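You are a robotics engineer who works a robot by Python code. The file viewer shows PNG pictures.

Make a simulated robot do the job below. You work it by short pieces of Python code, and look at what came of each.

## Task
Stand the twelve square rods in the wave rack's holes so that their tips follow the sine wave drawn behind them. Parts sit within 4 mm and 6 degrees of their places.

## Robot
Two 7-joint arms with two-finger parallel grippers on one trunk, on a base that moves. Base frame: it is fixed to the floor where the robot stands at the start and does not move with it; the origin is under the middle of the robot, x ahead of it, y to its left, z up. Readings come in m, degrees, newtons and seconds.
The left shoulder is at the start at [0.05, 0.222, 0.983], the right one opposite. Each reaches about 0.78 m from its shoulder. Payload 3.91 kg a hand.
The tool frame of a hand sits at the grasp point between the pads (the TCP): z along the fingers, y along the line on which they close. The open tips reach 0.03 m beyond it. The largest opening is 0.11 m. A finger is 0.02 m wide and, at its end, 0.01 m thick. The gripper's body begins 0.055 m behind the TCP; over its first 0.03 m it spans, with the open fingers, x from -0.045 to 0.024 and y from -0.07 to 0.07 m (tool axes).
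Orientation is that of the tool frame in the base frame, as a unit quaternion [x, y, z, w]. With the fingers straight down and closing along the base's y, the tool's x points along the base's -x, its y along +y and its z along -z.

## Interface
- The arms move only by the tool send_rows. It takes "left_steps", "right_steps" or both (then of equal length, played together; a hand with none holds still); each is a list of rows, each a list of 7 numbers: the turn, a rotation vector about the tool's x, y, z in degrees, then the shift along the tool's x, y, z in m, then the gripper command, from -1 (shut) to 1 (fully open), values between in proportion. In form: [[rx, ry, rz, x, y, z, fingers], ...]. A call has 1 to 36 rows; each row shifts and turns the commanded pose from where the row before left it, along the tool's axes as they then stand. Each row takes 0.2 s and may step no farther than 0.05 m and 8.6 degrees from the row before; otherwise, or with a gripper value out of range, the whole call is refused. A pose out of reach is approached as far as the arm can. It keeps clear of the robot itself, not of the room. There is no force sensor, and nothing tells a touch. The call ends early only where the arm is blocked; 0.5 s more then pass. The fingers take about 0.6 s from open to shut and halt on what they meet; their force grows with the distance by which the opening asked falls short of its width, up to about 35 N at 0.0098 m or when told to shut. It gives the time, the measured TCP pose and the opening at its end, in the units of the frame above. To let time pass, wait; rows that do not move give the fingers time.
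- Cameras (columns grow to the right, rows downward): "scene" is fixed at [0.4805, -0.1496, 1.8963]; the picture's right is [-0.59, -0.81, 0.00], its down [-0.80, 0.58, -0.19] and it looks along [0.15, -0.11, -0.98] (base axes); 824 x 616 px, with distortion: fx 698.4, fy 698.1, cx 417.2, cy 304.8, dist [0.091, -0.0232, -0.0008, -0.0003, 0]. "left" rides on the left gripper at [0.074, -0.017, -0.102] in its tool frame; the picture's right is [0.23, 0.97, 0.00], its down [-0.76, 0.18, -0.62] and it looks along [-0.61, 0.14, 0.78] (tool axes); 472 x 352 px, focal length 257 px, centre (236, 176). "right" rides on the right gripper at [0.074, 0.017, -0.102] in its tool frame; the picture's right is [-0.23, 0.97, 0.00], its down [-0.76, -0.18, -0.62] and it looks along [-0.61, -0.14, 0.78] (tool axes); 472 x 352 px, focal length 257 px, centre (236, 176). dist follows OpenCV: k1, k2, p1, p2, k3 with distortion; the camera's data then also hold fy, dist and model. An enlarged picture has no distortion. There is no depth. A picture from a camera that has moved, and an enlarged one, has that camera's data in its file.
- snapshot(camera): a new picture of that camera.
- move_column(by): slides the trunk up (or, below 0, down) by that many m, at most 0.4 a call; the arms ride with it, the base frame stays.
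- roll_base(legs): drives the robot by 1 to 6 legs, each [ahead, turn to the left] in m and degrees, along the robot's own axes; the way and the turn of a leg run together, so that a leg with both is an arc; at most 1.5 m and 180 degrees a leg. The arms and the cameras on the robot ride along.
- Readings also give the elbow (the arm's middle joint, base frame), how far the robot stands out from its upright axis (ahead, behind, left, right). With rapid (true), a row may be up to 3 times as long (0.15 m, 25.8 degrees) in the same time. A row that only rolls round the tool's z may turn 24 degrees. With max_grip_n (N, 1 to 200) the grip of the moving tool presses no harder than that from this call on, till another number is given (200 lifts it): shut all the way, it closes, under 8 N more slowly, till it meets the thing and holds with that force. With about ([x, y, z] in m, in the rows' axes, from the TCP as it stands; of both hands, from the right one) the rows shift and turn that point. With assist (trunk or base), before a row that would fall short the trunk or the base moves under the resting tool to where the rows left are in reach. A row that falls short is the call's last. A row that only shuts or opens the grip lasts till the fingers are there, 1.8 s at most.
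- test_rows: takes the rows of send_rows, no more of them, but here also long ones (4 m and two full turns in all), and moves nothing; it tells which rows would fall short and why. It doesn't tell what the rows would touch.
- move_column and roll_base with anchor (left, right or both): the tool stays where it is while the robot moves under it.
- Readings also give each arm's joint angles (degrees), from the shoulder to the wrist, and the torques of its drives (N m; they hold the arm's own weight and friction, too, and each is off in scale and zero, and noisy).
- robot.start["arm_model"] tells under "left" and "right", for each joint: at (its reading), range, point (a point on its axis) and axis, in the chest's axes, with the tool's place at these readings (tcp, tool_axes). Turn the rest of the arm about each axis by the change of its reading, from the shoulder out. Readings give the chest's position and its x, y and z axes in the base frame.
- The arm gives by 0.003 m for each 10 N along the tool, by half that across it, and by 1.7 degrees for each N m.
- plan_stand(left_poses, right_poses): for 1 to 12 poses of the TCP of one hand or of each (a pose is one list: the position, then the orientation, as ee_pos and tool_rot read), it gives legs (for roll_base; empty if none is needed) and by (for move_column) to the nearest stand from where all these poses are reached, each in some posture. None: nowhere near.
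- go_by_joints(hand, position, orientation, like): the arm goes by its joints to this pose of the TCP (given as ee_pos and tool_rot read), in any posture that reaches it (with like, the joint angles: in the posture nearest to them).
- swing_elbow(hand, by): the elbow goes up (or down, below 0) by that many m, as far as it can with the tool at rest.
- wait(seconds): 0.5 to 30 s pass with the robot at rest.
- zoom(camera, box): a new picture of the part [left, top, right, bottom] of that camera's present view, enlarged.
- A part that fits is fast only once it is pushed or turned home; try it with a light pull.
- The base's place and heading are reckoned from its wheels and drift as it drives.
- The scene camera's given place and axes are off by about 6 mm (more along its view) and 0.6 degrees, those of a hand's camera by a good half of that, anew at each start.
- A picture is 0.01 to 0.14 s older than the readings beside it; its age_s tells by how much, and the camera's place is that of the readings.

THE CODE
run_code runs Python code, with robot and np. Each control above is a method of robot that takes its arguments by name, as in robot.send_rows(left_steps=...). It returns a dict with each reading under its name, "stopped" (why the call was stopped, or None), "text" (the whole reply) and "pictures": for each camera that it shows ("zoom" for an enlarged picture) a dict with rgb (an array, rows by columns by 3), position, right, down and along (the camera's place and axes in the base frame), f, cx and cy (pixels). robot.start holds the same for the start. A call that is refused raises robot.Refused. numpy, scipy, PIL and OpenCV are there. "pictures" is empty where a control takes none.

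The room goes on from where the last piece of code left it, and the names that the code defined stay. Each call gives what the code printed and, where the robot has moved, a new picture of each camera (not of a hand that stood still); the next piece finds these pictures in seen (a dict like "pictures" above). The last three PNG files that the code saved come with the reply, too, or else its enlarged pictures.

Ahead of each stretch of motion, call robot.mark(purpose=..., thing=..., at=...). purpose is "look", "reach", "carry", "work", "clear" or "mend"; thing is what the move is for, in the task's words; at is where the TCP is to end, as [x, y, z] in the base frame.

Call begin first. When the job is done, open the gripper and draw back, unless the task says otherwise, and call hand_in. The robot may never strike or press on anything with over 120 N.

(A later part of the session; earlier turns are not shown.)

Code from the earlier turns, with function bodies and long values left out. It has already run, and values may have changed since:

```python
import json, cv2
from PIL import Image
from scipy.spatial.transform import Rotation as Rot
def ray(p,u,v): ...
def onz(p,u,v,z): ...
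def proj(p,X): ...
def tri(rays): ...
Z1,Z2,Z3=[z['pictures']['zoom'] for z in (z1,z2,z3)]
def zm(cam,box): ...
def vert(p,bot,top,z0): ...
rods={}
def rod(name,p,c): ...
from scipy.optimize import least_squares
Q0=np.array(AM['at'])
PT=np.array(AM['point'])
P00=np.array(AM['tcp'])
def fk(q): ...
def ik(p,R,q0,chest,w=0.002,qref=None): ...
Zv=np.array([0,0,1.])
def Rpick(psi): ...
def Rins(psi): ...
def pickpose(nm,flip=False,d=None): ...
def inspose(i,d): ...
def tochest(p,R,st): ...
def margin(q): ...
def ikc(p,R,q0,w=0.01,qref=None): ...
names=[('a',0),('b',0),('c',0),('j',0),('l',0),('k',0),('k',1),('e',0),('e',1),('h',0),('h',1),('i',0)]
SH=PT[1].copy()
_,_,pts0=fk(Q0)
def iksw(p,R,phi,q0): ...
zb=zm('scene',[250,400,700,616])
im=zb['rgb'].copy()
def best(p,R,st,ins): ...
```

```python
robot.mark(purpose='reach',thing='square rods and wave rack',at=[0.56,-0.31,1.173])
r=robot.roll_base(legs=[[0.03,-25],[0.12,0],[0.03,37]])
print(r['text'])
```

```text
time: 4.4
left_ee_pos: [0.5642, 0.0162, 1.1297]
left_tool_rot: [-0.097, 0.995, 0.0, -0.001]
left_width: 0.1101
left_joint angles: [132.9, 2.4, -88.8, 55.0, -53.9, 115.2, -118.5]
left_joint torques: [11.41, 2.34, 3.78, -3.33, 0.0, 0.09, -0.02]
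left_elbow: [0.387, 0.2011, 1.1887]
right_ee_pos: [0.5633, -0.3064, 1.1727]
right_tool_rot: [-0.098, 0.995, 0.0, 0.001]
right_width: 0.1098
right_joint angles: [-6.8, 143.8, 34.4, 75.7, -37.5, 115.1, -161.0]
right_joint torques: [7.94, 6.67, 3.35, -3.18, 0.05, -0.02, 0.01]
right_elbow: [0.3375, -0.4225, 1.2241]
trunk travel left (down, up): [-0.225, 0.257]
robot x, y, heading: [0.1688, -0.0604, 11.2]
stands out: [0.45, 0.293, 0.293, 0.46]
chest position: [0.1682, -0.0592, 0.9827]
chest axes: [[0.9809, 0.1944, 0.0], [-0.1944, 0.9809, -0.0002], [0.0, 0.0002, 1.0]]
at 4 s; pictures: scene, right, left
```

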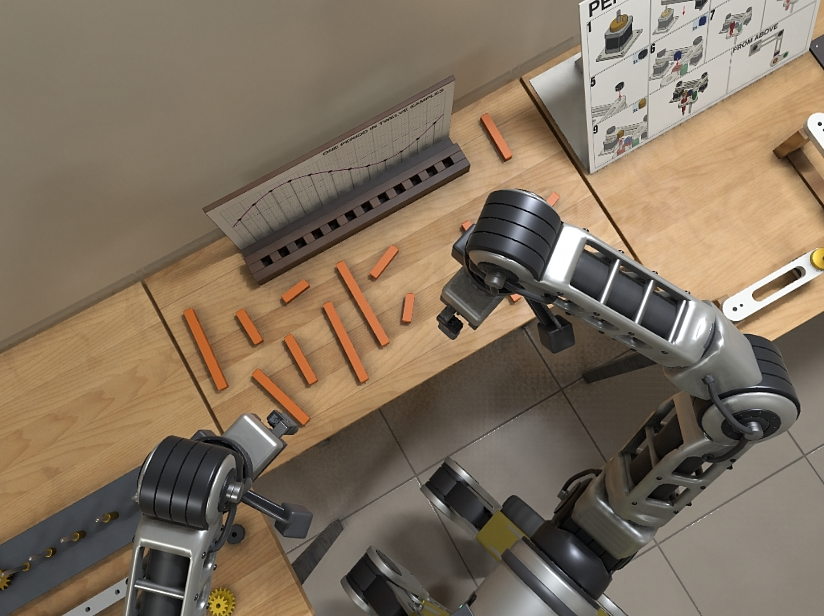

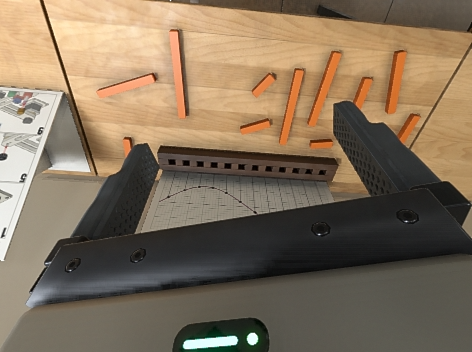

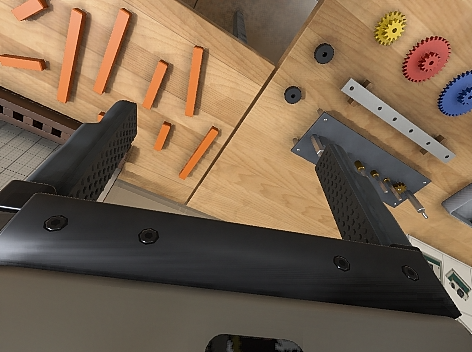

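```python
last=r
print({k:v for k,v in r.items() if k not in('text','pictures')})
def mosaic(cam,box,k=4):
    W,H=(824,616) if cam=='scene' else (472,352)
    tw,th=W/k,H/k
    nx=int(np.ceil((box[2]-box[0])/(tw*0.9)));ny=int(np.ceil((box[3]-box[1])/(th*0.9)))
    tiles=[]
    for iy in range(ny):
        for ix in range(nx):
            x0=box[0]+(ix*(box[2]-box[0]-tw)/(nx-1) if nx>1 else (box[2]-box[0]-tw)/2)
            y0=box[1]+(iy*(box[3]-box[1]-th)/(ny-1) if ny>1 else (box[3]-box[1]-th)/2)
            x0=min(max(0,x0),W-tw);y0=min(max(0,y0),H-th)
            tiles.append(zm(cam,[int(round(x0)),int(round(y0)),int(round(x0))+int(tw),int(round(y0))+int(th)]))
    return tiles
tl=mosaic('right',[90,20,430,220],4)
for t in tl: print(t['f'],t['cx'],t['cy'],t['rgb'].shape,t['position'],t['along'])
print({a:b for a,b in seen['right'].items() if a!='rgb'})
```

```text
{'stopped': None, 'time': 4.4, 'left_ee_pos': [0.5642, 0.0162, 1.1297], 'left_tool_rot': [-0.097, 0.995, 0.0, -0.001], 'left_width': 0.1101, 'left_joint angles': [132.9, 2.4, -88.8, 55.0, -53.9, 115.2, -118.5], 'left_joint torques': [11.41, 2.34, 3.78, -3.33, 0.0, 0.09, -0.02], 'left_elbow': [0.387, 0.2011, 1.1887], 'right_ee_pos': [0.5633, -0.3064, 1.1727], 'right_tool_rot': [-0.098, 0.995, 0.0, 0.001], 'right_width': 0.1098, 'right_joint angles': [-6.8, 143.8, 34.4, 75.7, -37.5, 115.1, -161.0], 'right_joint torques': [7.94, 6.67, 3.35, -3.18, 0.05, -0.02, 0.01], 'right_elbow': [0.3375, -0.4225, 1.2241], 'trunk travel left (down, up)': [-0.225, 0.257], 'robot x, y, heading': [0.1688, -0.0604, 11.2], 'stands out': [0.45, 0.293, 0.293, 0.46], 'chest position': [0.1682, -0.0592, 0.9827], 'chest axes': [[0.9809, 0.1944, 0.0], [-0.1944, 0.9809, -0.0002], [0.0, 0.0002, 1.0]]}
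1029.8 584.0 624.0 (352, 472, 3) [ 0.4867 -0.3037  1.2726] [ 0.6222 -0.023  -0.7825]
1029.8 288.0 624.0 (352, 472, 3) [ 0.4867 -0.3037  1.2726] [ 0.6222 -0.023  -0.7825]
1029.8 -8.0 624.0 (352, 472, 3) [ 0.4867 -0.3037  1.2726] [ 0.6222 -0.023  -0.7825]
1029.8 -304.0 624.0 (352, 472, 3) [ 0.4867 -0.3037  1.2726] [ 0.6222 -0.023  -0.7825]
1029.8 584.0 400.0 (352, 472, 3) [ 0.4867 -0.3037  1.2726] [ 0.6222 -0.023  -0.7825]
1029.8 288.0 400.0 (352, 472, 3) [ 0.4867 -0.3037  1.2726] [ 0.6222 -0.023  -0.7825]
1029.8 -8.0 400.0 (352, 472, 3) [ 0.4867 -0.3037  1.2726] [ 0.6222 -0.023  -0.7825]
1029.8 -304.0 400.0 (352, 472, 3) [ 0.4867 -0.3037  1.2726] [ 0.6222 -0.023  -0.7825]
1029.8 584.0 176.0 (352, 472, 3) [ 0.4867 -0.3037  1.2726] [ 0.6222 -0.023  -0.7825]
1029.8 288.0 176.0 (352, 472, 3) [ 0.4867 -0.3037  1.2726] [ 0.6222 -0.023  -0.7825]
1029.8 -8.0 176.0 (352, 472, 3) [ 0.4867 -0.3037  1.2726] [ 0.6222 -0.023  -0.7825]
1029.8 -304.0 176.0 (352, 472, 3) [ 0.4867 -0.3037  1.2726] [ 0.6222 -0.023  -0.7825]
{'position': array([ 0.4867, -0.3037,  1.2726]), 'right': array([ 0.0348,  0.9994, -0.0016]), 'down': array([ 0.7821, -0.0262,  0.6227]), 'along': array([ 0.6222, -0.023 , -0.7825]), 'f': 257.4, 'cx': 236.0, 'cy': 176.0, 'age_s': 0.045}
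at 4 s; pictures: 028_zoom.png, 029_zoom.png, 030_zoom.png
```

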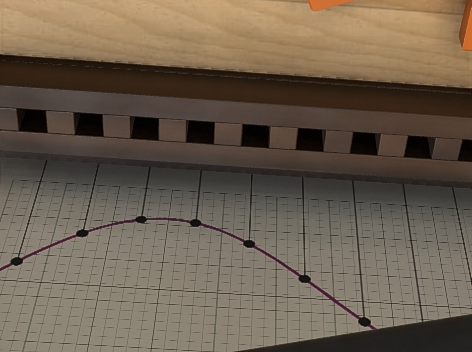

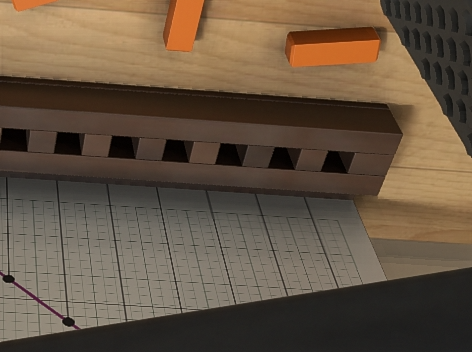

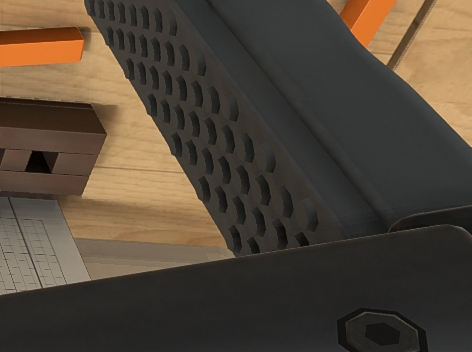

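```python
def assemble(tiles,f=None):
    f=tiles[0]['f'] if f is None else f
    x0=min(-t['cx']/t['f'] for t in tiles)*f;x1=max((t['rgb'].shape[1]-t['cx'])/t['f'] for t in tiles)*f
    y0=min(-t['cy']/t['f'] for t in tiles)*f;y1=max((t['rgb'].shape[0]-t['cy'])/t['f'] for t in tiles)*f
    W,H=int(round(x1-x0)),int(round(y1-y0));cx,cy=-x0-0.5,-y0-0.5
    acc=np.zeros((H,W,3),np.float32);wt=np.zeros((H,W),np.float32)
    for t in tiles:
        s=f/t['f'];M=np.array([[s,0,cx-s*(t['cx']-0.5)],[0,s,cy-s*(t['cy']-0.5)]])
        h,w=t['rgb'].shape[:2]
        m=np.minimum.outer(np.minimum(np.arange(h)+.05,h-1-np.arange(h)+.05),np.minimum(np.arange(w)+.05,w-1-np.arange(w)+.05)).astype(np.float32)
        m=cv2.warpAffine(m,M,(W,H));acc+=cv2.warpAffine(t['rgb'].astype(np.float32),M,(W,H),borderMode=cv2.BORDER_REPLICATE)*m[...,None];wt+=m
    out={k:tiles[0][k] for k in('position','right','down','along')}
    out.update(rgb=(acc/np.maximum(wt,1e-6)[...,None]).clip(0,255).round().astype(np.uint8),f=f,cx=cx,cy=cy)
    return out
def big(cam,box=None,k=4):
    box=box or ([0,0,472,264] if cam!='scene' else [160,60,600,440])
    return assemble(mosaic(cam,box,k))
VS=big('scene',[170,60,580,440],5)
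VR0=big('right');VL0=big('left',[0,0,260,220])
print(VS['rgb'].shape,VS['f'],VR0['rgb'].shape)
Image.fromarray(VR0['rgb']).save('vr0.png');Image.fromarray(VS['rgb']).save('vs.png')
Zs=zm('scene',[385,235,445,335]);Image.fromarray(Zs['rgb']).save('zs.png')
```

```text
(1900, 2057, 3) 3519.1 (1056, 1888, 3)
at 4 s; pictures: vr0.png, zs.png
```

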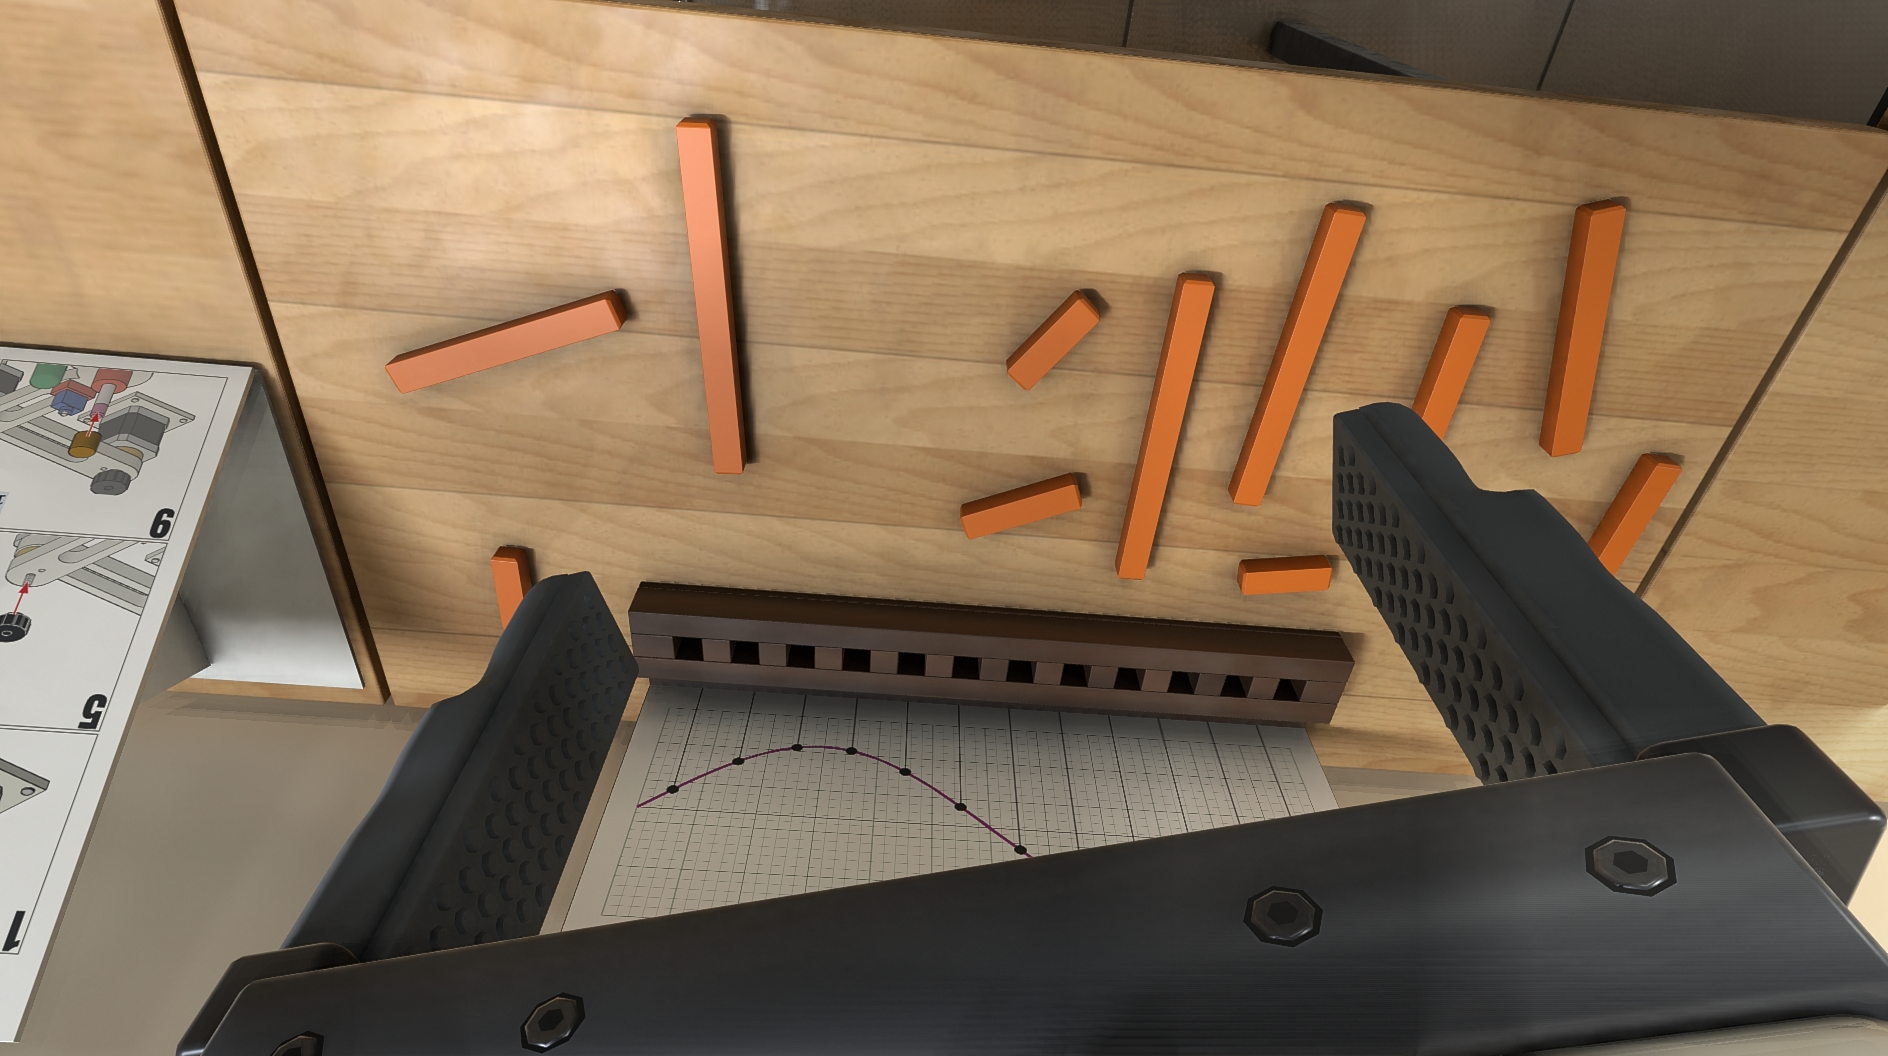

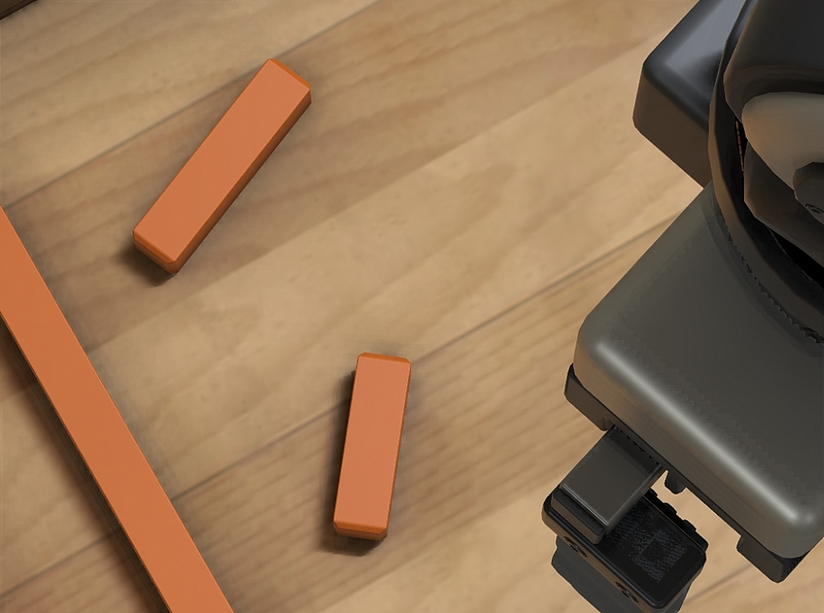

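```python
from scipy.ndimage import map_coordinates, gaussian_filter1d
from scipy.spatial import ConvexHull
CLS=dict(a=4,b=1,c=3,d=2,e=0,f=4,g=5,h=1,i=0,j=5,k=3,l=2)
P={'zT':np.array([0.790]),'w':np.array([0.0138]),'c':np.array([0.0013]),'L':np.array([.0475,.0615,.086,.114,.139,.153]),
   'rack':np.array([0.8415,-0.1173,np.radians(-6)]),'hR':np.array([0.0285]),'hole':np.array([0.015,0.015]),'pitch':np.array([0.03]),
   'out':np.array([0.0215,0.0215,0.030,0.030]),'board':np.array([0.045,0.0]),'dots':np.array([.9102,.9339,.9474,.9477,.933,.9087,.8817,.857,.8426,.8431,.8577,.8811])-0.79,
   'scene':np.zeros(6),'right':np.zeros(6),'left':np.zeros(6)}
for nme,(a,b) in rods.items(): P['rod_'+nme]=np.array([*((a+b)/2)[:2],np.arctan2(*(b-a)[1::-1])])
views={}
def addview(name,pic,cam,rd=None,onrods=None,rack=True):
    v=dict(pic=pic,cam=cam,rods=list(onrods if onrods is not None else CLS),rack=rack,obs=[],pts=[])
    R=np.stack([pic['right'],pic['down'],pic['along']],1);U,_,Vt=np.linalg.svd(R);v['R']=U@Vt;v['p']=np.array(pic['position'])
    v['img']=pic['rgb'].astype(np.float32);v['mask']=np.zeros(pic['rgb'].shape[:2],np.uint8)
    if cam!='scene':
        P['v_'+name]=np.zeros(6);v['tp']=np.array(rd[cam+'_ee_pos']);v['tR']=Rot.from_quat(rd[cam+'_tool_rot']).as_matrix();v['w']=rd[cam+'_width']
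        for s in(-1,1):
            for (x0,x1,y0,y1,z0,z1) in [(-.014,.014,-.004,.014,0,.033),(-.018,.018,-.004,.02,-.06,.003)]:
                B=np.array([[x,s*(v['w']/2+y),z] for x in(x0,x1) for y in(y0,y1) for z in(z0,z1)])
                cv2.fillConvexPoly(v['mask'],cv2.convexHull(proj(pic,B@v['tR'].T+v['tp']).astype(np.int32)),1)
        poly=np.array([[0,270],[55,232],[430,178],[472,178],[472,352],[0,352]] if cam=='right' else [[0,180],[40,182],[420,232],[472,270],[472,352],[0,352]],float)
        cv2.fillPoly(v['mask'],[((poly-[236,176])/257.4*pic['f']+[pic['cx'],pic['cy']]).astype(np.int32)],1)
    v['name']=name;views[name]=v;return v
def campose(v,P):
    d=P[v['cam']]+(P['v_'+v['name']] if v['cam']!='scene' else 0)
    return v['p']+v['R']@d[:3],v['R']@Rot.from_rotvec(d[3:]).as_matrix()
def vproj(v,P,X,pose=None):
    p,R=pose or campose(v,P);c=(np.atleast_2d(X)-p)@R
    return c[:,:2]/c[:,2:]*v['pic']['f']+[v['pic']['cx'],v['pic']['cy']]
def vray(v,u,w_):
    p,R=campose(v,P);d=R@np.array([(u-v['pic']['cx'])/v['pic']['f'],(w_-v['pic']['cy'])/v['pic']['f'],1]);return p,d/np.linalg.norm(d)
SG=np.array([[-1,-1],[1,-1],[1,1],[-1,1]])
def rodlocal(L,w,c):
    return np.array([[s*(L/2-e),a*(w/2-c+e),b*(w/2-c+e)] for s in(-1,1) for e in(0,c) for a,b in SG])
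def rodverts(P,n):
    x,y,ps=P['rod_'+n];w=P['w'][0];V=rodlocal(P['L'][CLS[n]],w,P['c'][0]);c,s=np.cos(ps),np.sin(ps)
    return V@np.array([[c,s,0],[-s,c,0],[0,0,1]])+[x,y,P['zT'][0]+w/2]
def rackframe(P):
    x,y,ps=P['rack'];n=np.array([np.cos(ps),np.sin(ps),0]);t=np.array([np.sin(ps),-np.cos(ps),0])
    return np.array([x,y,P['zT'][0]+P['hR'][0]]),n,t
def rackverts(P):
    o,n,t=rackframe(P);pt=P['pitch'][0];hx,hy=P['hole']/2;f,b,l,r_=P['out']
    V=[[a*hx,i*pt+b_*hy,0] for i in range(12) for a,b_ in SG]
    V+=[[-f,-l,0],[b,-l,0],[b,11*pt+r_,0],[-f,11*pt+r_,0],[-f,-l,-P['hR'][0]],[-f,11*pt+r_,-P['hR'][0]]]
    V+=[[P['board'][0],i*pt+P['board'][1],P['dots'][i]-P['hR'][0]] for i in range(12)]
    return o+np.array(V)@np.stack([n,t,Zv])
def allverts(P):
    d={n:rodverts(P,n) for n in CLS};d['rack']=rackverts(P);return d
def profiles(v,a,b,rng,trim=0.15):
    Ln=np.linalg.norm(b-a);t=(b-a)/Ln;n=np.array([t[1],-t[0]])
    m=min(Ln*trim,12)+1;s=np.linspace(m,Ln-m,int(np.clip(Ln/3,5,40)));o=np.arange(-rng-6,rng+6.01,0.5)
    G=a+s[:,None,None]*t+o[None,:,None]*n;H,W=v['mask'].shape
    ok=(G[...,0].min(1)>1)&(G[...,0].max(1)<W-2)&(G[...,1].min(1)>1)&(G[...,1].max(1)<H-2)
    if ok.sum()<4:return None
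    G,s=G[ok],s[ok];ok=v['mask'][G[...,1].astype(int),G[...,0].astype(int)].max(1)==0
    if ok.sum()<4:return None
    G,s=G[ok],s[ok]
    C=np.stack([map_coordinates(v['img'][...,k],[G[...,1],G[...,0]],order=1) for k in range(3)],-1)
    return s,o,C,t,n
def linefit(a,t,n,s,d):
    s,d=np.array(s),np.array(d)
    if len(s)<4:return None
    k=np.ones(len(s),bool)
    for it in range(4):
        co=np.polyfit(s[k],d[k],1);e=np.abs(np.polyval(co,s)-d);k=e<=max(0.5,2.0*np.median(e))
        if k.sum()<4:return None
    if np.sqrt(np.mean(e[k]**2))>0.8:return None
    ss=np.array([s[k].min(),s[k].max()]);return a+ss[:,None]*t+np.polyval(co,ss)[:,None]*n
def rodedge(v,a,b,cen,rng,thr=0.15):
    if np.cross(np.r_[b-a,0],np.r_[cen-a,0])[2]<0:a,b=b,a
    pr_=profiles(v,a,b,rng)
    if pr_ is None:return None
    s,o,C,t,n=pr_;S=[];D=[]
    ch=(C[...,0]-C[...,1])/(C.sum(-1)+10)
    for i in range(len(s)):
        ins=ch[i]>thr;c=np.where(ins[:-1]&~ins[1:])[0];c=c[(c>=8)&(c<len(o)-10)]
        c=[j for j in c if ins[j-7:j+1].all() and not ins[j+1:j+9].any()]
        if not c:continue
        j=min(c,key=lambda j:abs(o[j]));ci,co=C[i,j-8:j-4].mean(0),C[i,j+5:j+9].mean(0)
        e=np.array([1,-1.35,0.]);g=(C[i,j-6:j+7]-co)@e/((ci-co)@e)
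        S.append(s[i]);D.append(o[j-6]-0.25+0.5*np.clip(g,-.1,1.1).sum())
    return linefit(a,t,n,S,D)
def darkedge(v,a,b,cen,rng,mn=1.0):
    if np.cross(np.r_[b-a,0],np.r_[cen-a,0])[2]<0:a,b=b,a
    pr_=profiles(v,a,b,rng,0.2)
    if pr_ is None:return None
    s,o,C,t,n=pr_;S=[];D=[]
    g=gaussian_filter1d(C.mean(-1),1.6,axis=1,order=1)
    for i in range(len(s)):
        j=12+np.argmax(g[i,12:-12])
        if g[i,j]<mn or g[i,j]<g[i,j-1] or g[i,j]<g[i,j+1]:continue
        den=g[i,j-1]-2*g[i,j]+g[i,j+1];S.append(s[i]);D.append(o[j]+(0.25*(g[i,j-1]-g[i,j+1])/den if den<0 else 0))
    return linefit(a,t,n,S,D)
def finddot(v,uv,rad,rng):
    x,y=int(uv[0]),int(uv[1]);R_=int(rng+2*rad);H,W=v['mask'].shape
    if x-R_<0 or y-R_<0 or x+R_>=W or y+R_>=H or v['mask'][max(0,y-int(2*rad)):y+int(2*rad),max(0,x-int(2*rad)):x+int(2*rad)].any():return None
    g=v['img'][y-R_:y+R_+1,x-R_:x+R_+1,0];bg=np.median(g);m=(g<0.42*bg).astype(np.uint8)
    k=max(3,int(rad*0.6)|1);m=cv2.morphologyEx(m,cv2.MORPH_OPEN,cv2.getStructuringElement(cv2.MORPH_ELLIPSE,(k,k)))
    n,lab,st,ce=cv2.connectedComponentsWithStats(m)
    c=[(np.linalg.norm(ce[i]-R_),i) for i in range(1,n) if 0.4*rad**2<st[i,4]<5*rad**2]
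    if not c or min(c)[0]>rng:return None
    return ce[min(c)[1]]+[x-R_,y-R_]
def measure(v,mm,rackedges=True):
    AV=allverts(P);pose=campose(v,P);v['obs']=[];v['pts']=[]
    def scale(X):return v['pic']['f']/max(1e-3,((X-pose[0])@pose[1][:,2]))/1000
    for n in v['rods']:
        if (((AV[n]-pose[0])@pose[1][:,2])<0.04).any():continue
        U=vproj(v,P,AV[n],pose);h=ConvexHull(U).vertices
        for i,j in zip(h,np.roll(h,-1)):
            if np.linalg.norm(U[i]-U[j])<12:continue
            e=rodedge(v,U[i],U[j],U.mean(0),max(2,mm*scale(AV[n].mean(0))))
            if e is not None:v['obs'].append((n,i,j,e))
    if v['rack']:
        V=AV['rack'];U=vproj(v,P,V,pose);front=((V-pose[0])@pose[1][:,2])>0.04
        if rackedges:
            for k in range(12):
                if not front[4*k] or k in v.get('filled',[]):continue
                for m in range(4):
                    i,j=4*k+m,4*k+(m+1)%4
                    if np.linalg.norm(U[i]-U[j])<10:continue
                    e=darkedge(v,U[i],U[j],U[4*k:4*k+4].mean(0),max(2,min(mm,3)*scale(V[i])))
                    if e is not None:v['obs'].append(('rack',i,j,e))
        for k in range(12):
            if not front[54+k]:continue
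            q=finddot(v,U[54+k],2.3*scale(V[54+k]),max(3,mm*scale(V[54+k])))
            if q is not None:v['pts'].append(('rack',54+k,q))
PRI={'scene':np.r_[[.015]*3,[.02]*3],'right':np.r_[[.003]*3,[.006]*3],'left':np.r_[[.003]*3,[.006]*3],'pitch':np.array([.0003])}
def solve(keys=None,vs=None,verbose=True):
    vs=[views[n] for n in (vs or views)];keys=keys or [k for k in P if k!='out']
    P0={k:P[k].copy() for k in P};sl={};n=0
    for k in keys:sl[k]=slice(n,n+len(P[k]));n+=len(P[k])
    names=list(CLS)+['rack'];AV=allverts(P);off=dict(zip(names,np.cumsum([0]+[len(AV[k]) for k in names])))
    pre=[(np.array([off[o[0]]+o[1] for o in v['obs']],int),np.array([off[o[0]]+o[2] for o in v['obs']],int),np.array([o[3] for o in v['obs']]).reshape(-1,2,2),np.array([off[o[0]]+o[1] for o in v['pts']],int),np.array([o[2] for o in v['pts']]).reshape(-1,2)) for v in vs]
    def res(x,split=False):
        Q=dict(P0);Q.update({k:x[sl[k]]/1000 for k in keys});AV=allverts(Q);X=np.vstack([AV[k] for k in names]);out=[]
        for v,(I,J,E,K,D) in zip(vs,pre):
            U=vproj(v,Q,X);t=U[J]-U[I];t/=np.linalg.norm(t,axis=1)[:,None];d=E-U[I][:,None]
            rr=np.r_[(d[...,0]*t[:,None,1]-d[...,1]*t[:,None,0]).ravel(),(U[K]-D).ravel()]
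            out.append(rr/(0.7 if split else 0.7))
        if split:return out
        r_=np.concatenate(out);out=[np.sign(r_)*np.sqrt(2*(np.sqrt(1+r_**2)-1))]
        for k in keys:
            if k.startswith('v_'):out.append(Q[k]/np.r_[[.0003]*3,[.0008]*3])
            elif k in PRI:out.append((Q[k]-(0.03 if k=='pitch' else 0))/PRI[k])
            else:out.append((Q[k]-P0[k])/0.02)
        return np.concatenate(out)
    s=least_squares(res,np.concatenate([P[k] for k in keys])*1000,max_nfev=25)
    for k in keys:P[k]=s.x[sl[k]]/1000
    sd=np.sqrt(np.diag(np.linalg.inv(s.jac.T@s.jac)))
    global SD;SD={k:sd[sl[k]] for k in keys}
    if verbose:print('fit',[(v['name'],len(v['obs']),len(v['pts']),round(float(np.median(np.abs(o))*0.7),2) if len(o) else None) for v,o in zip(vs,res(s.x,True))])
def show(keys):
    for k in keys:print(k,(P[k]*1000).round(2),'+-',SD[k].round(2) if k in SD else '')
def overlay(v,fn,box=None,extra=None,scale=1):
    im=v['pic']['rgb'].copy();AV=allverts(P);pose=campose(v,P)
    def ln(a,b,c):
        if max(np.abs(a).max(),np.abs(b).max())<2e4:cv2.line(im,tuple((a*16).astype(int)),tuple((b*16).astype(int)),c,1,cv2.LINE_AA,4)
    for n in v['rods']:
        if (((AV[n]-pose[0])@pose[1][:,2])<0.04).any():continue
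        U=vproj(v,P,AV[n]);h=ConvexHull(U).vertices
        for i,j in zip(h,np.roll(h,-1)):ln(U[i],U[j],(0,255,255))
    U=vproj(v,P,AV['rack'])
    for k in range(13):
        for m in range(4):ln(U[4*k+m],U[4*k+(m+1)%4],(0,255,0))
    for k in range(12):
        if np.abs(U[54+k]).max()<2e4:cv2.circle(im,tuple(U[54+k].round().astype(int)),2,(255,255,0),-1)
    for o in v['obs']:
        for q in o[3]:cv2.circle(im,tuple(q.round().astype(int)),2,(255,0,255),-1)
    for a,b in (extra or []):ln(*vproj(v,P,np.array([a,b])),(255,255,0))
    if box:im=im[box[1]:box[3],box[0]:box[2]]
    if scale!=1:im=cv2.resize(im,None,fx=scale,fy=scale,interpolation=cv2.INTER_AREA if scale<1 else cv2.INTER_CUBIC)
    Image.fromarray(im).save(fn)
def fixzoom(z):
    z=dict(z);z['cx']-=0.5;z['cy']-=0.5;return z
addview('s',VS,'scene',onrods='abcdefghil');addview('s3',fixzoom(Z3),'scene',onrods='jk',rack=False)
addview('r0',VR0,'right',last);addview('l0',VL0,'left',last,onrods='abcdfgh',rack=False)
rk=['rod_'+n for n in CLS]
for mm in(4,1.5):
    for n in('s','s3'):measure(views[n],mm)
    solve(rk+['rack','L','w','hole','dots','board','pitch'],['s','s3'])
show(['L','w','hole','rack','pitch','board','dots'])
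overlay(views['r0'],'o1.png');overlay(views['s'],'o2.png',scale=0.6)
```

```text
fit [('s', 92, 12, 0.22), ('s3', 7, 0, 0.13)]
fit [('s', 92, 12, 0.22), ('s3', 7, 0, 0.12)]
L [ 47.1   61.25  86.02 114.37 139.28 153.62] +- [0.16 0.17 0.16 0.22 0.17 0.2 ]
w [14.02] +- [0.06]
hole [15.72 15.82] +- [0.07 0.08]
rack [ 841.69 -117.12 -103.67] +- [0.07 0.08 0.35]
pitch [30.2] +- [0.01]
board [47.17  0.58] +- [0.3 0.1]
dots [113.31 137.81 151.89 151.89 137.78 113.12  84.82  60.3   46.05  45.94
  60.18  84.64] +- [0.92 0.89 0.89 0.89 0.91 0.92 0.94 0.95 0.94 0.91 0.87 0.82]
at 4 s; pictures: o1.png, o2.png
```

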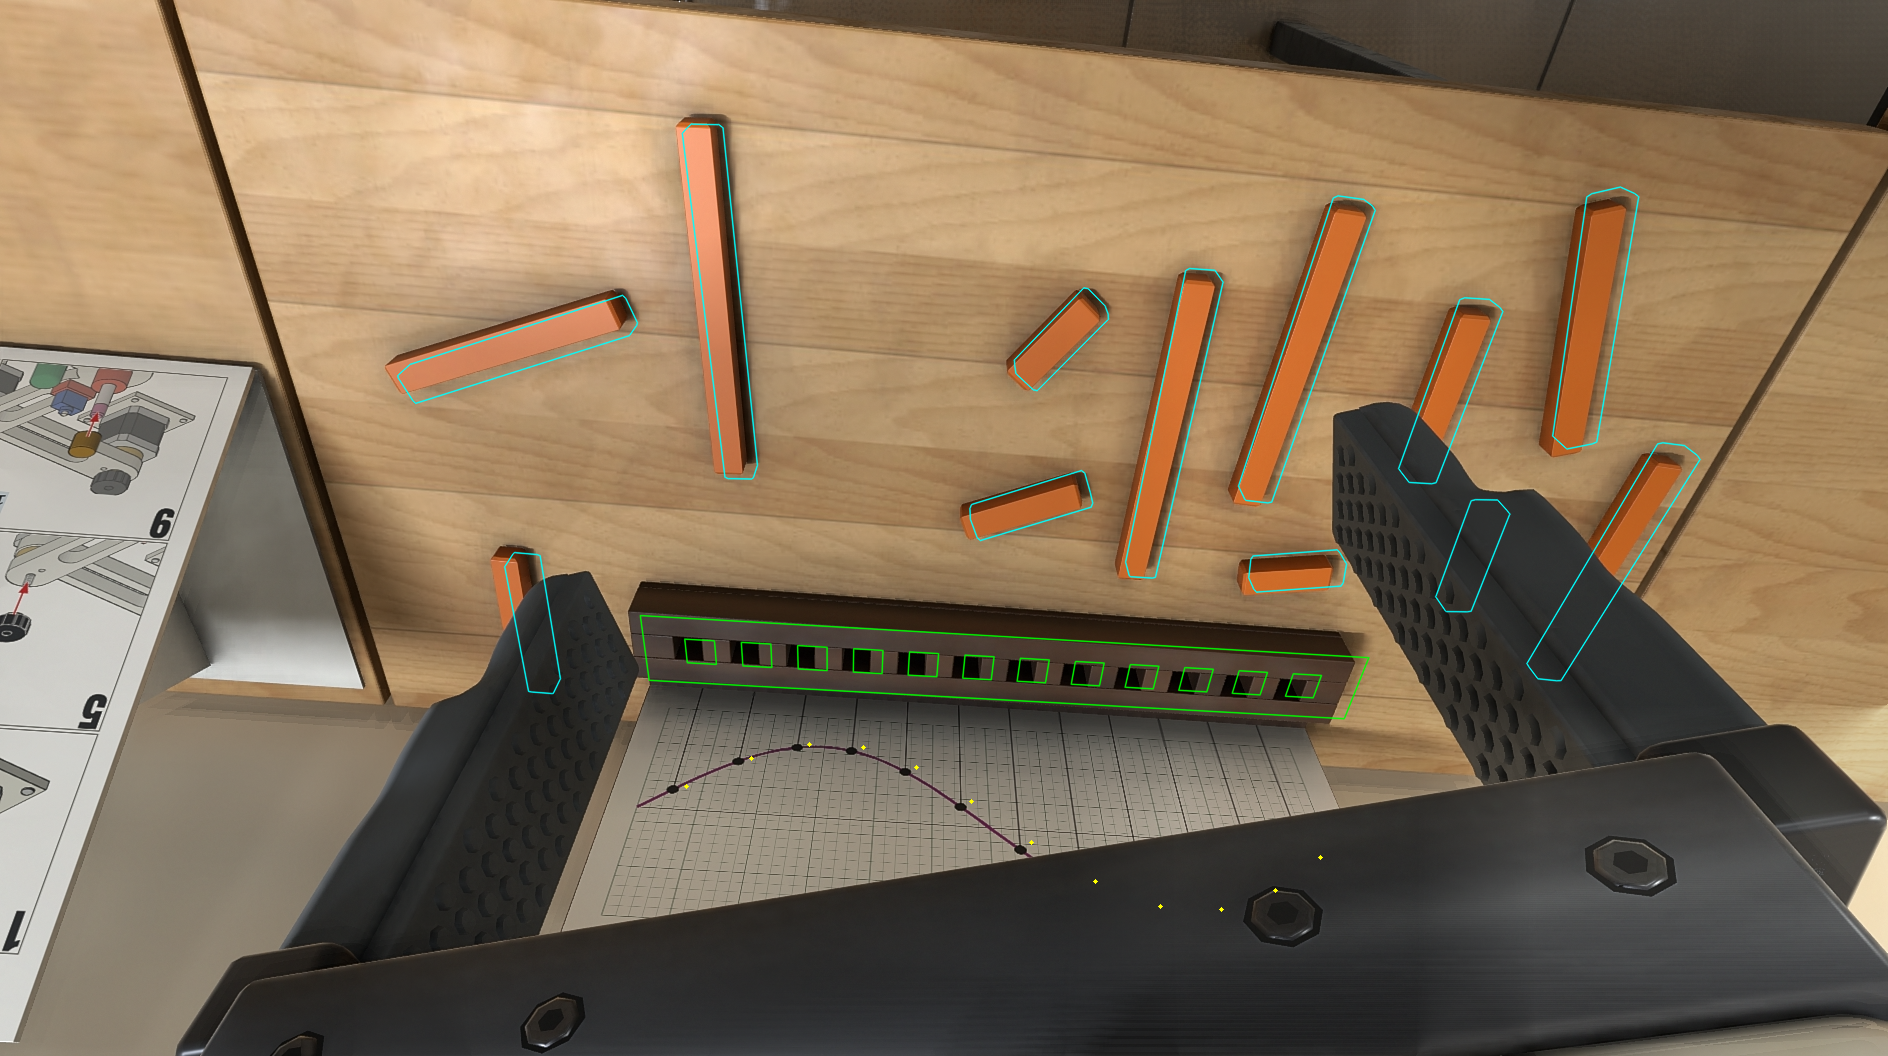

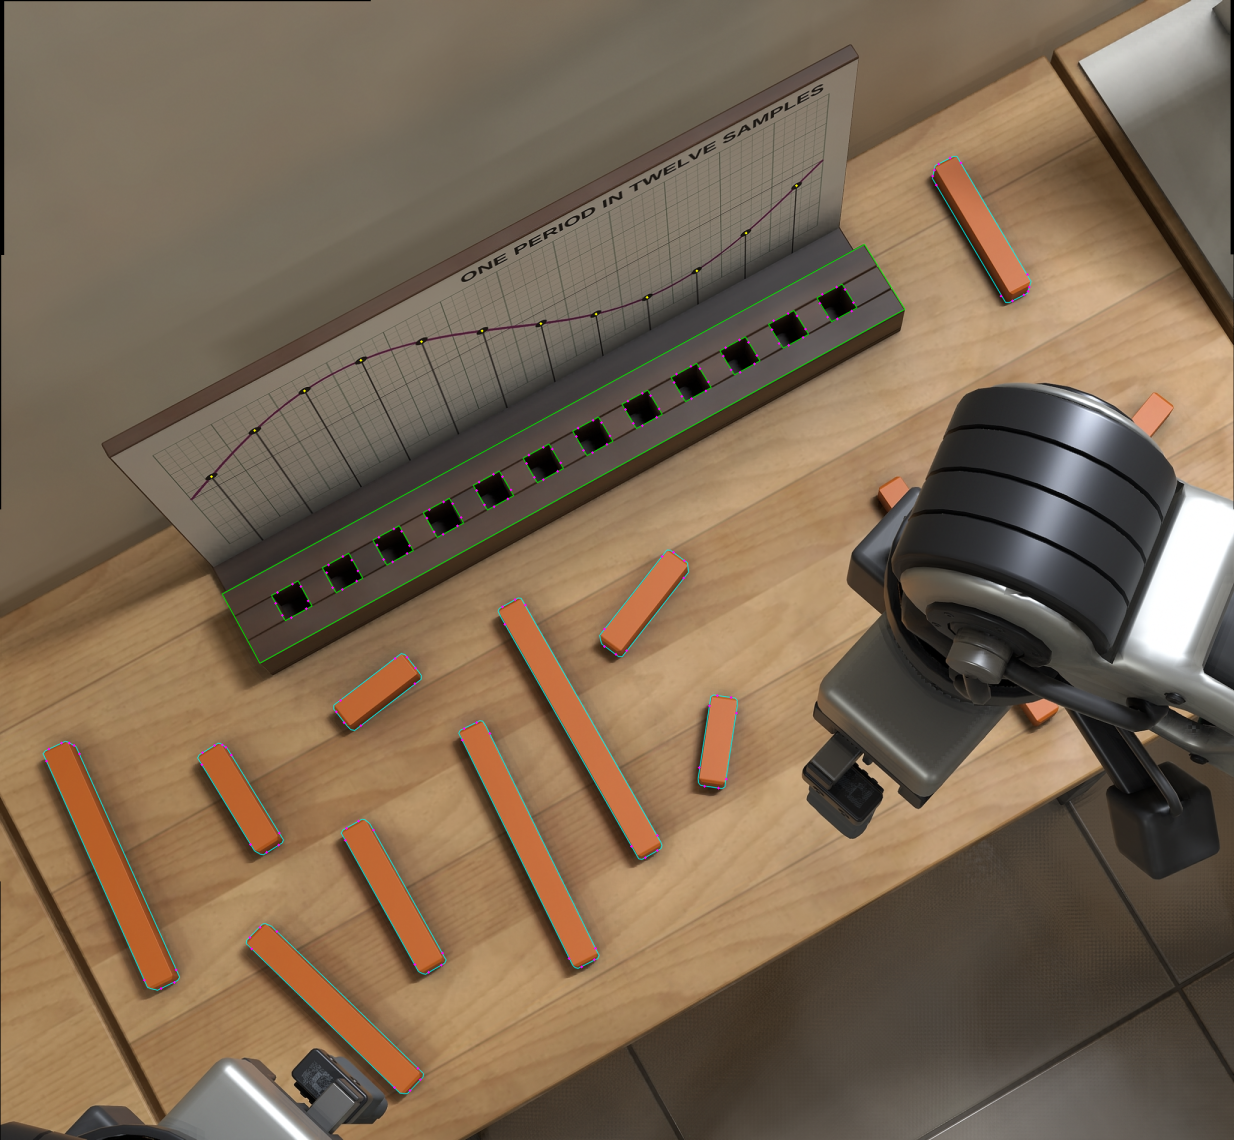

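```python
for mm,re_ in((9,False),(4,False),(2,True),(1.2,True)):
    for n in('r0','l0'):measure(views[n],mm,re_)
    solve()
show(['zT','hR','L','w','c','hole','rack','pitch','board','dots','scene','right','left'])
overlay(views['r0'],'o1.png',box=(350,100,1750,900))
```

```text
fit [('s', 92, 12, 0.22), ('s3', 7, 0, 0.1), ('r0', 35, 6, 0.22), ('l0', 28, 0, 0.26)]
fit [('s', 92, 12, 0.21), ('s3', 7, 0, 0.13), ('r0', 39, 6, 0.2), ('l0', 34, 0, 0.16)]
fit [('s', 92, 12, 0.28), ('s3', 7, 0, 0.14), ('r0', 66, 6, 0.22), ('l0', 36, 0, 0.16)]
fit [('s', 92, 12, 0.29), ('s3', 7, 0, 0.15), ('r0', 88, 6, 0.28), ('l0', 36, 0, 0.14)]
zT [797.9] +- [3.92]
hR [29.35] +- [0.49]
L [ 46.71  60.78  85.38 113.48 138.01 152.21] +- [0.36 0.46 0.63 0.83 0.99 1.09]
w [13.81] +- [0.11]
c [1.57] +- [0.14]
hole [15.42 15.52] +- [0.13 0.13]
rack [ 839.64 -122.97 -115.5 ] +- [3.09 2.28 3.28]
pitch [29.88] +- [0.21]
board [45.06 -0.31] +- [0.42 0.12]
dots [118.17 142.63 156.54 156.6  142.56 118.03  90.23  65.85  51.62  51.49
  65.54  89.68] +- [1.41 1.46 1.47 1.47 1.36 1.21 0.97 0.94 0.93 0.93 0.94 0.99]
scene [-8.71 -3.48  1.78 -1.89 10.15 11.76] +- [2.76 3.99 4.93 3.41 2.04 3.21]
right [-1.    1.41 -2.96 -1.01  6.52 -1.8 ] +- [2.24 2.17 2.1  2.39 2.38 2.67]
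left [ 0.52 -1.37  2.95  1.   -3.47  0.96] +- [2.28 2.16 2.11 2.29 2.64 2.81]
at 4 s; pictures: o1.png
```

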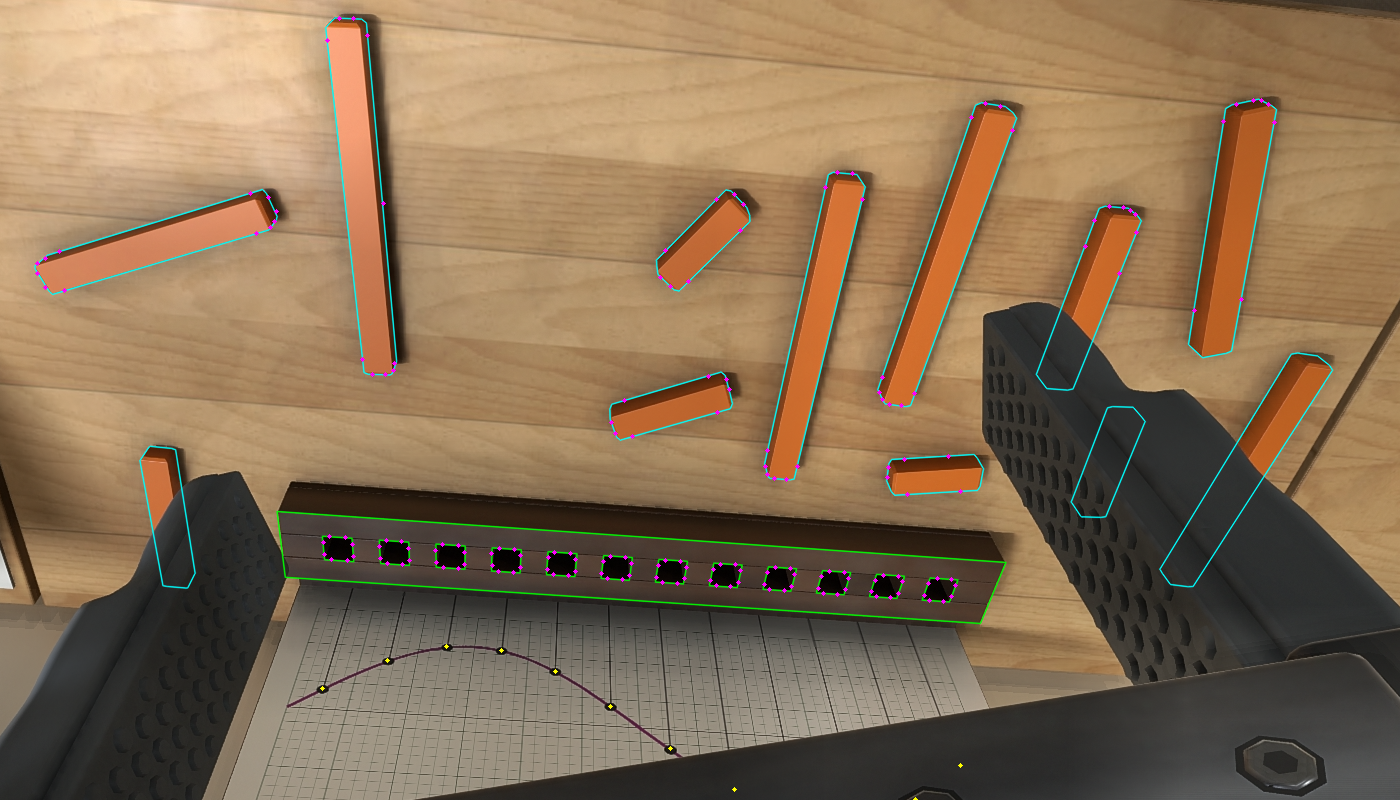

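```python
from scipy.spatial.transform import Slerp
from scipy.interpolate import PchipInterpolator, CubicSpline
RD=np.diag([-1.,1,-1])
def ori(psi,tilt,roll=0):
    return Rot.from_euler('z',psi,degrees=True).as_matrix()@Rot.from_euler('y',-tilt,degrees=True).as_matrix()@RD@Rot.from_euler('z',roll,degrees=True).as_matrix()
assert np.allclose(ori(-45,35),Rpick(-45)) and np.allclose(ori(-6,55,180),Rins(-6))
def gcmd(w):return float(np.clip(-1+2*w/0.11,-1,1))
def meas(h='right',rd=None):
    rd=rd or last;return np.array(rd[h+'_ee_pos']),Rot.from_quat(rd[h+'_tool_rot']).as_matrix()
def torows(start,poses):
    p,R=start;rows=[]
    for q,S,g in poses:
        rows.append([*np.degrees(Rot.from_matrix(R.T@S).as_rotvec()).tolist(),*(R.T@(q-p)).tolist(),float(g)]);p,R=q,S
    return rows
def sample(fn,n=None,vmax=0.04,wmax=8.3,ease=(0.12,0.15)):
    s=np.linspace(0,1,301);Ps=[fn(x) for x in s]
    dl=np.array([max(np.linalg.norm(b[0]-a[0])/vmax,np.degrees(Rot.from_matrix(a[1].T@b[1]).magnitude())/wmax) for a,b in zip(Ps,Ps[1:])])
    c=np.r_[0,np.cumsum(dl+1e-9)]
    if n is None:n=int(np.ceil(c[-1]+1.0))
    wts=np.ones(n)
    if n>=3:wts[0]=0.6;wts[-1]=0.45
    return [fn(x) for x in np.interp(np.cumsum(wts)/wts.sum()*c[-1],c,s)]
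def sm(x,a=0,b=1):
    x=np.clip((x-a)/(b-a),0,1);return x*x*(3-2*x)
def bez(pts,s):
    pts=[np.array(p,float) for p in pts]
    while len(pts)>1:pts=[(1-s)*a+s*b for a,b in zip(pts,pts[1:])]
    return pts[0]
TIP=0.03;HT=0.0077
def pickgeo(n,d,flip=False):
    x,y,ps=P['rod_'+n];ps=ps+(np.pi if flip else 0);fw=np.array([np.cos(ps),np.sin(ps),0]);L=P['L'][CLS[n]]
    tip=np.array([x,y,P['zT'][0]+HT])+fw*(L/2-d)
    return tip,np.degrees(ps),fw
tip,psi,fw=pickgeo('i',0.0365)
pR,RR=meas('right');pL,RL=meas('left')
t0_=pR+TIP*RR[:,2];t1_=tip+0.045*Zv-0.025*fw
def fR(s):
    R=ori(11.2+(psi-11.2)*s,35*s);t=bez([t0_,t1_+0.1*Zv-0.02*fw,t1_],s);return t-TIP*R[:,2],R,gcmd(0.11+(0.038-0.11)*sm(s,0.3,1))
def fL(s):
    R=ori(11.2+40*s,0);return bez([pL,[0.56,0.2,1.13],[0.48,0.32,1.13]],s),R,1
pa=sample(fR);rowsR=torows((pR,RR),pa);rowsL=torows((pL,RL),sample(fL,len(pa)))
print(len(pa),pa[-1][0],np.abs(np.array(rowsL)).max(0))
t=robot.test_rows(left_steps=rowsL,right_steps=rowsR);print(t['text']);print({k:v for k,v in t.items() if k not in('text','pictures')})
```

```text
10 [ 0.61195258 -0.21985575  0.87517179] [1.35005973e-02 1.13834503e-01 4.83734680e+00 9.10040038e-03
 3.48178918e-02 5.32746255e-05 1.00000000e+00]
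every row is in reach
{'stopped': None, 'every row is in reach': ''}
at 4 s; pictures: scene
```

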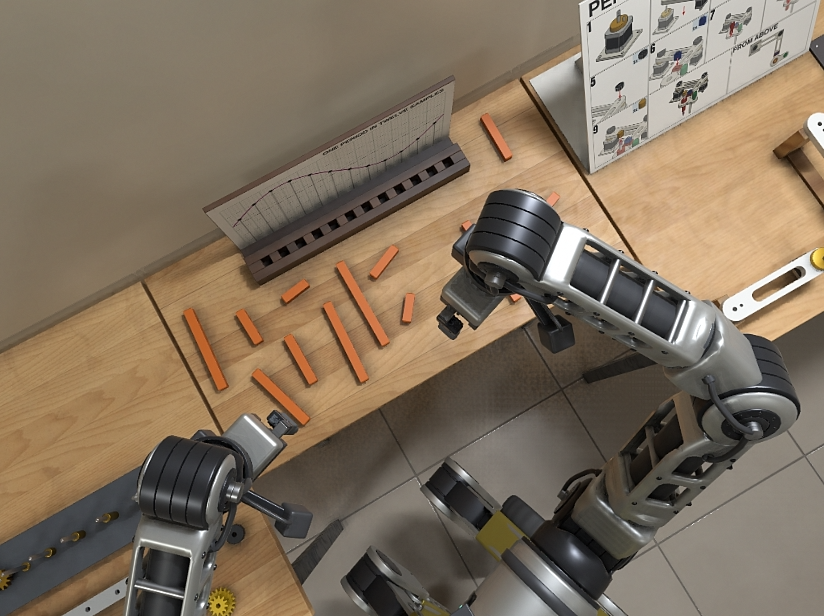

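```python
robot.mark(purpose='reach',thing='shortest square rod',at=[round(float(x),4) for x in pa[-1][0]])
pa1=sample(lambda s:fR(0.62*s),n=9);pl1=sample(fL,n=9,vmax=0.05)
rowsR=torows((pR,RR),pa1);rowsL=torows((pL,RL),pl1);print(np.linalg.norm(np.array(rowsL)[:,3:6],axis=1).max())
last=robot.send_rows(left_steps=rowsL,right_steps=rowsR);print(last['text'])
CMD=pa1[-1][:2]
def err():
    p,R=meas();return ((p-CMD[0])*1000).round(1),np.degrees(Rot.from_matrix(R@CMD[1].T).as_rotvec()).round(2)
print(err())
v=addview('r1',big('right'),'right',last)
for mm,re_ in((5,False),(2,True),(1.2,True)):
    measure(v,mm,re_);solve()
show(['zT','hR','L','w','c','hole','rack','pitch','scene','right','v_r0','v_r1'])
overlay(v,'o1.png',scale=0.7)
```

```text
0.03968918526993765
time: 6.7
left_ee_pos: [0.4805, 0.3196, 1.1304]
left_tool_rot: [-0.431, 0.902, -0.002, 0.0]
left_width: 0.1101
left_joint angles: [156.0, 44.8, -123.7, 78.0, -50.6, 115.7, -111.5]
left_joint torques: [7.4, -5.9, 4.61, -3.62, -0.08, 0.08, -0.02]
left_elbow: [0.235, 0.3795, 1.1816]
right_ee_pos: [0.5984, -0.2325, 0.9664]
right_tool_rot: [0.202, 0.961, -0.04, 0.183]
right_width: 0.0787
right_joint angles: [-18.3, 136.5, 38.8, 120.7, -68.3, 76.8, -90.9]
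right_joint torques: [9.42, 4.65, 3.95, -3.3, -0.2, 0.0, -0.05]
right_elbow: [0.3826, -0.4446, 1.1864]
left joints allow a turn about the tool's z of: [60.0, -290.0]
right joints allow a turn about the tool's z of: [260.0, -80.0]
trunk travel left (down, up): [-0.225, 0.257]
robot x, y, heading: [0.1688, -0.0604, 11.2]
stands out: [0.436, 0.293, 0.491, 0.49]
chest position: [0.1683, -0.0594, 0.9824]
chest axes: [[0.9809, 0.1947, 0.0], [-0.1947, 0.9809, 0.0], [0.0, 0.0, 1.0]]
(array([-0.1, -0.8, -1.4]), array([-0.11,  0.16, -0.14]))
fit [('s', 92, 12, 0.31), ('s3', 7, 0, 0.21), ('r0', 88, 6, 0.27), ('l0', 36, 0, 0.17), ('r1', 35, 2, 0.27)]
fit [('s', 92, 12, 0.33), ('s3', 7, 0, 0.25), ('r0', 88, 6, 0.22), ('l0', 36, 0, 0.16), ('r1', 70, 1, 0.25)]
fit [('s', 92, 12, 0.34), ('s3', 7, 0, 0.24), ('r0', 88, 6, 0.23), ('l0', 36, 0, 0.17), ('r1', 73, 1, 0.27)]
zT [803.71] +- [2.31]
hR [29.29] +- [0.23]
L [ 46.17  60.13  84.5  112.38 136.66 150.76] +- [0.18 0.24 0.31 0.4  0.46 0.5 ]
w [13.63] +- [0.05]
c [1.44] +- [0.1]
hole [15.19 15.29] +- [0.08 0.07]
rack [ 836.83 -125.23 -116.39] +- [1.02 1.42 2.47]
pitch [29.59] +- [0.09]
scene [-6.9  -2.15  6.95 -0.15  9.62 12.84] +- [2.18 3.31 2.89 2.95 1.8  2.48]
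right [-1.17  1.59 -3.78 -2.34  5.61 -1.15] +- [1.47 1.65 1.54 1.41 1.98 1.74]
v_r0 [ 0.06  0.11 -0.07 -0.42  0.32 -0.04] +- [0.29 0.29 0.29 0.7  0.68 0.67]
v_r1 [-0.08 -0.1   0.03  0.38 -0.22  0.02] +- [0.29 0.29 0.29 0.7  0.68 0.66]
at 7 s; pictures: scene, right, left, o1.png
```

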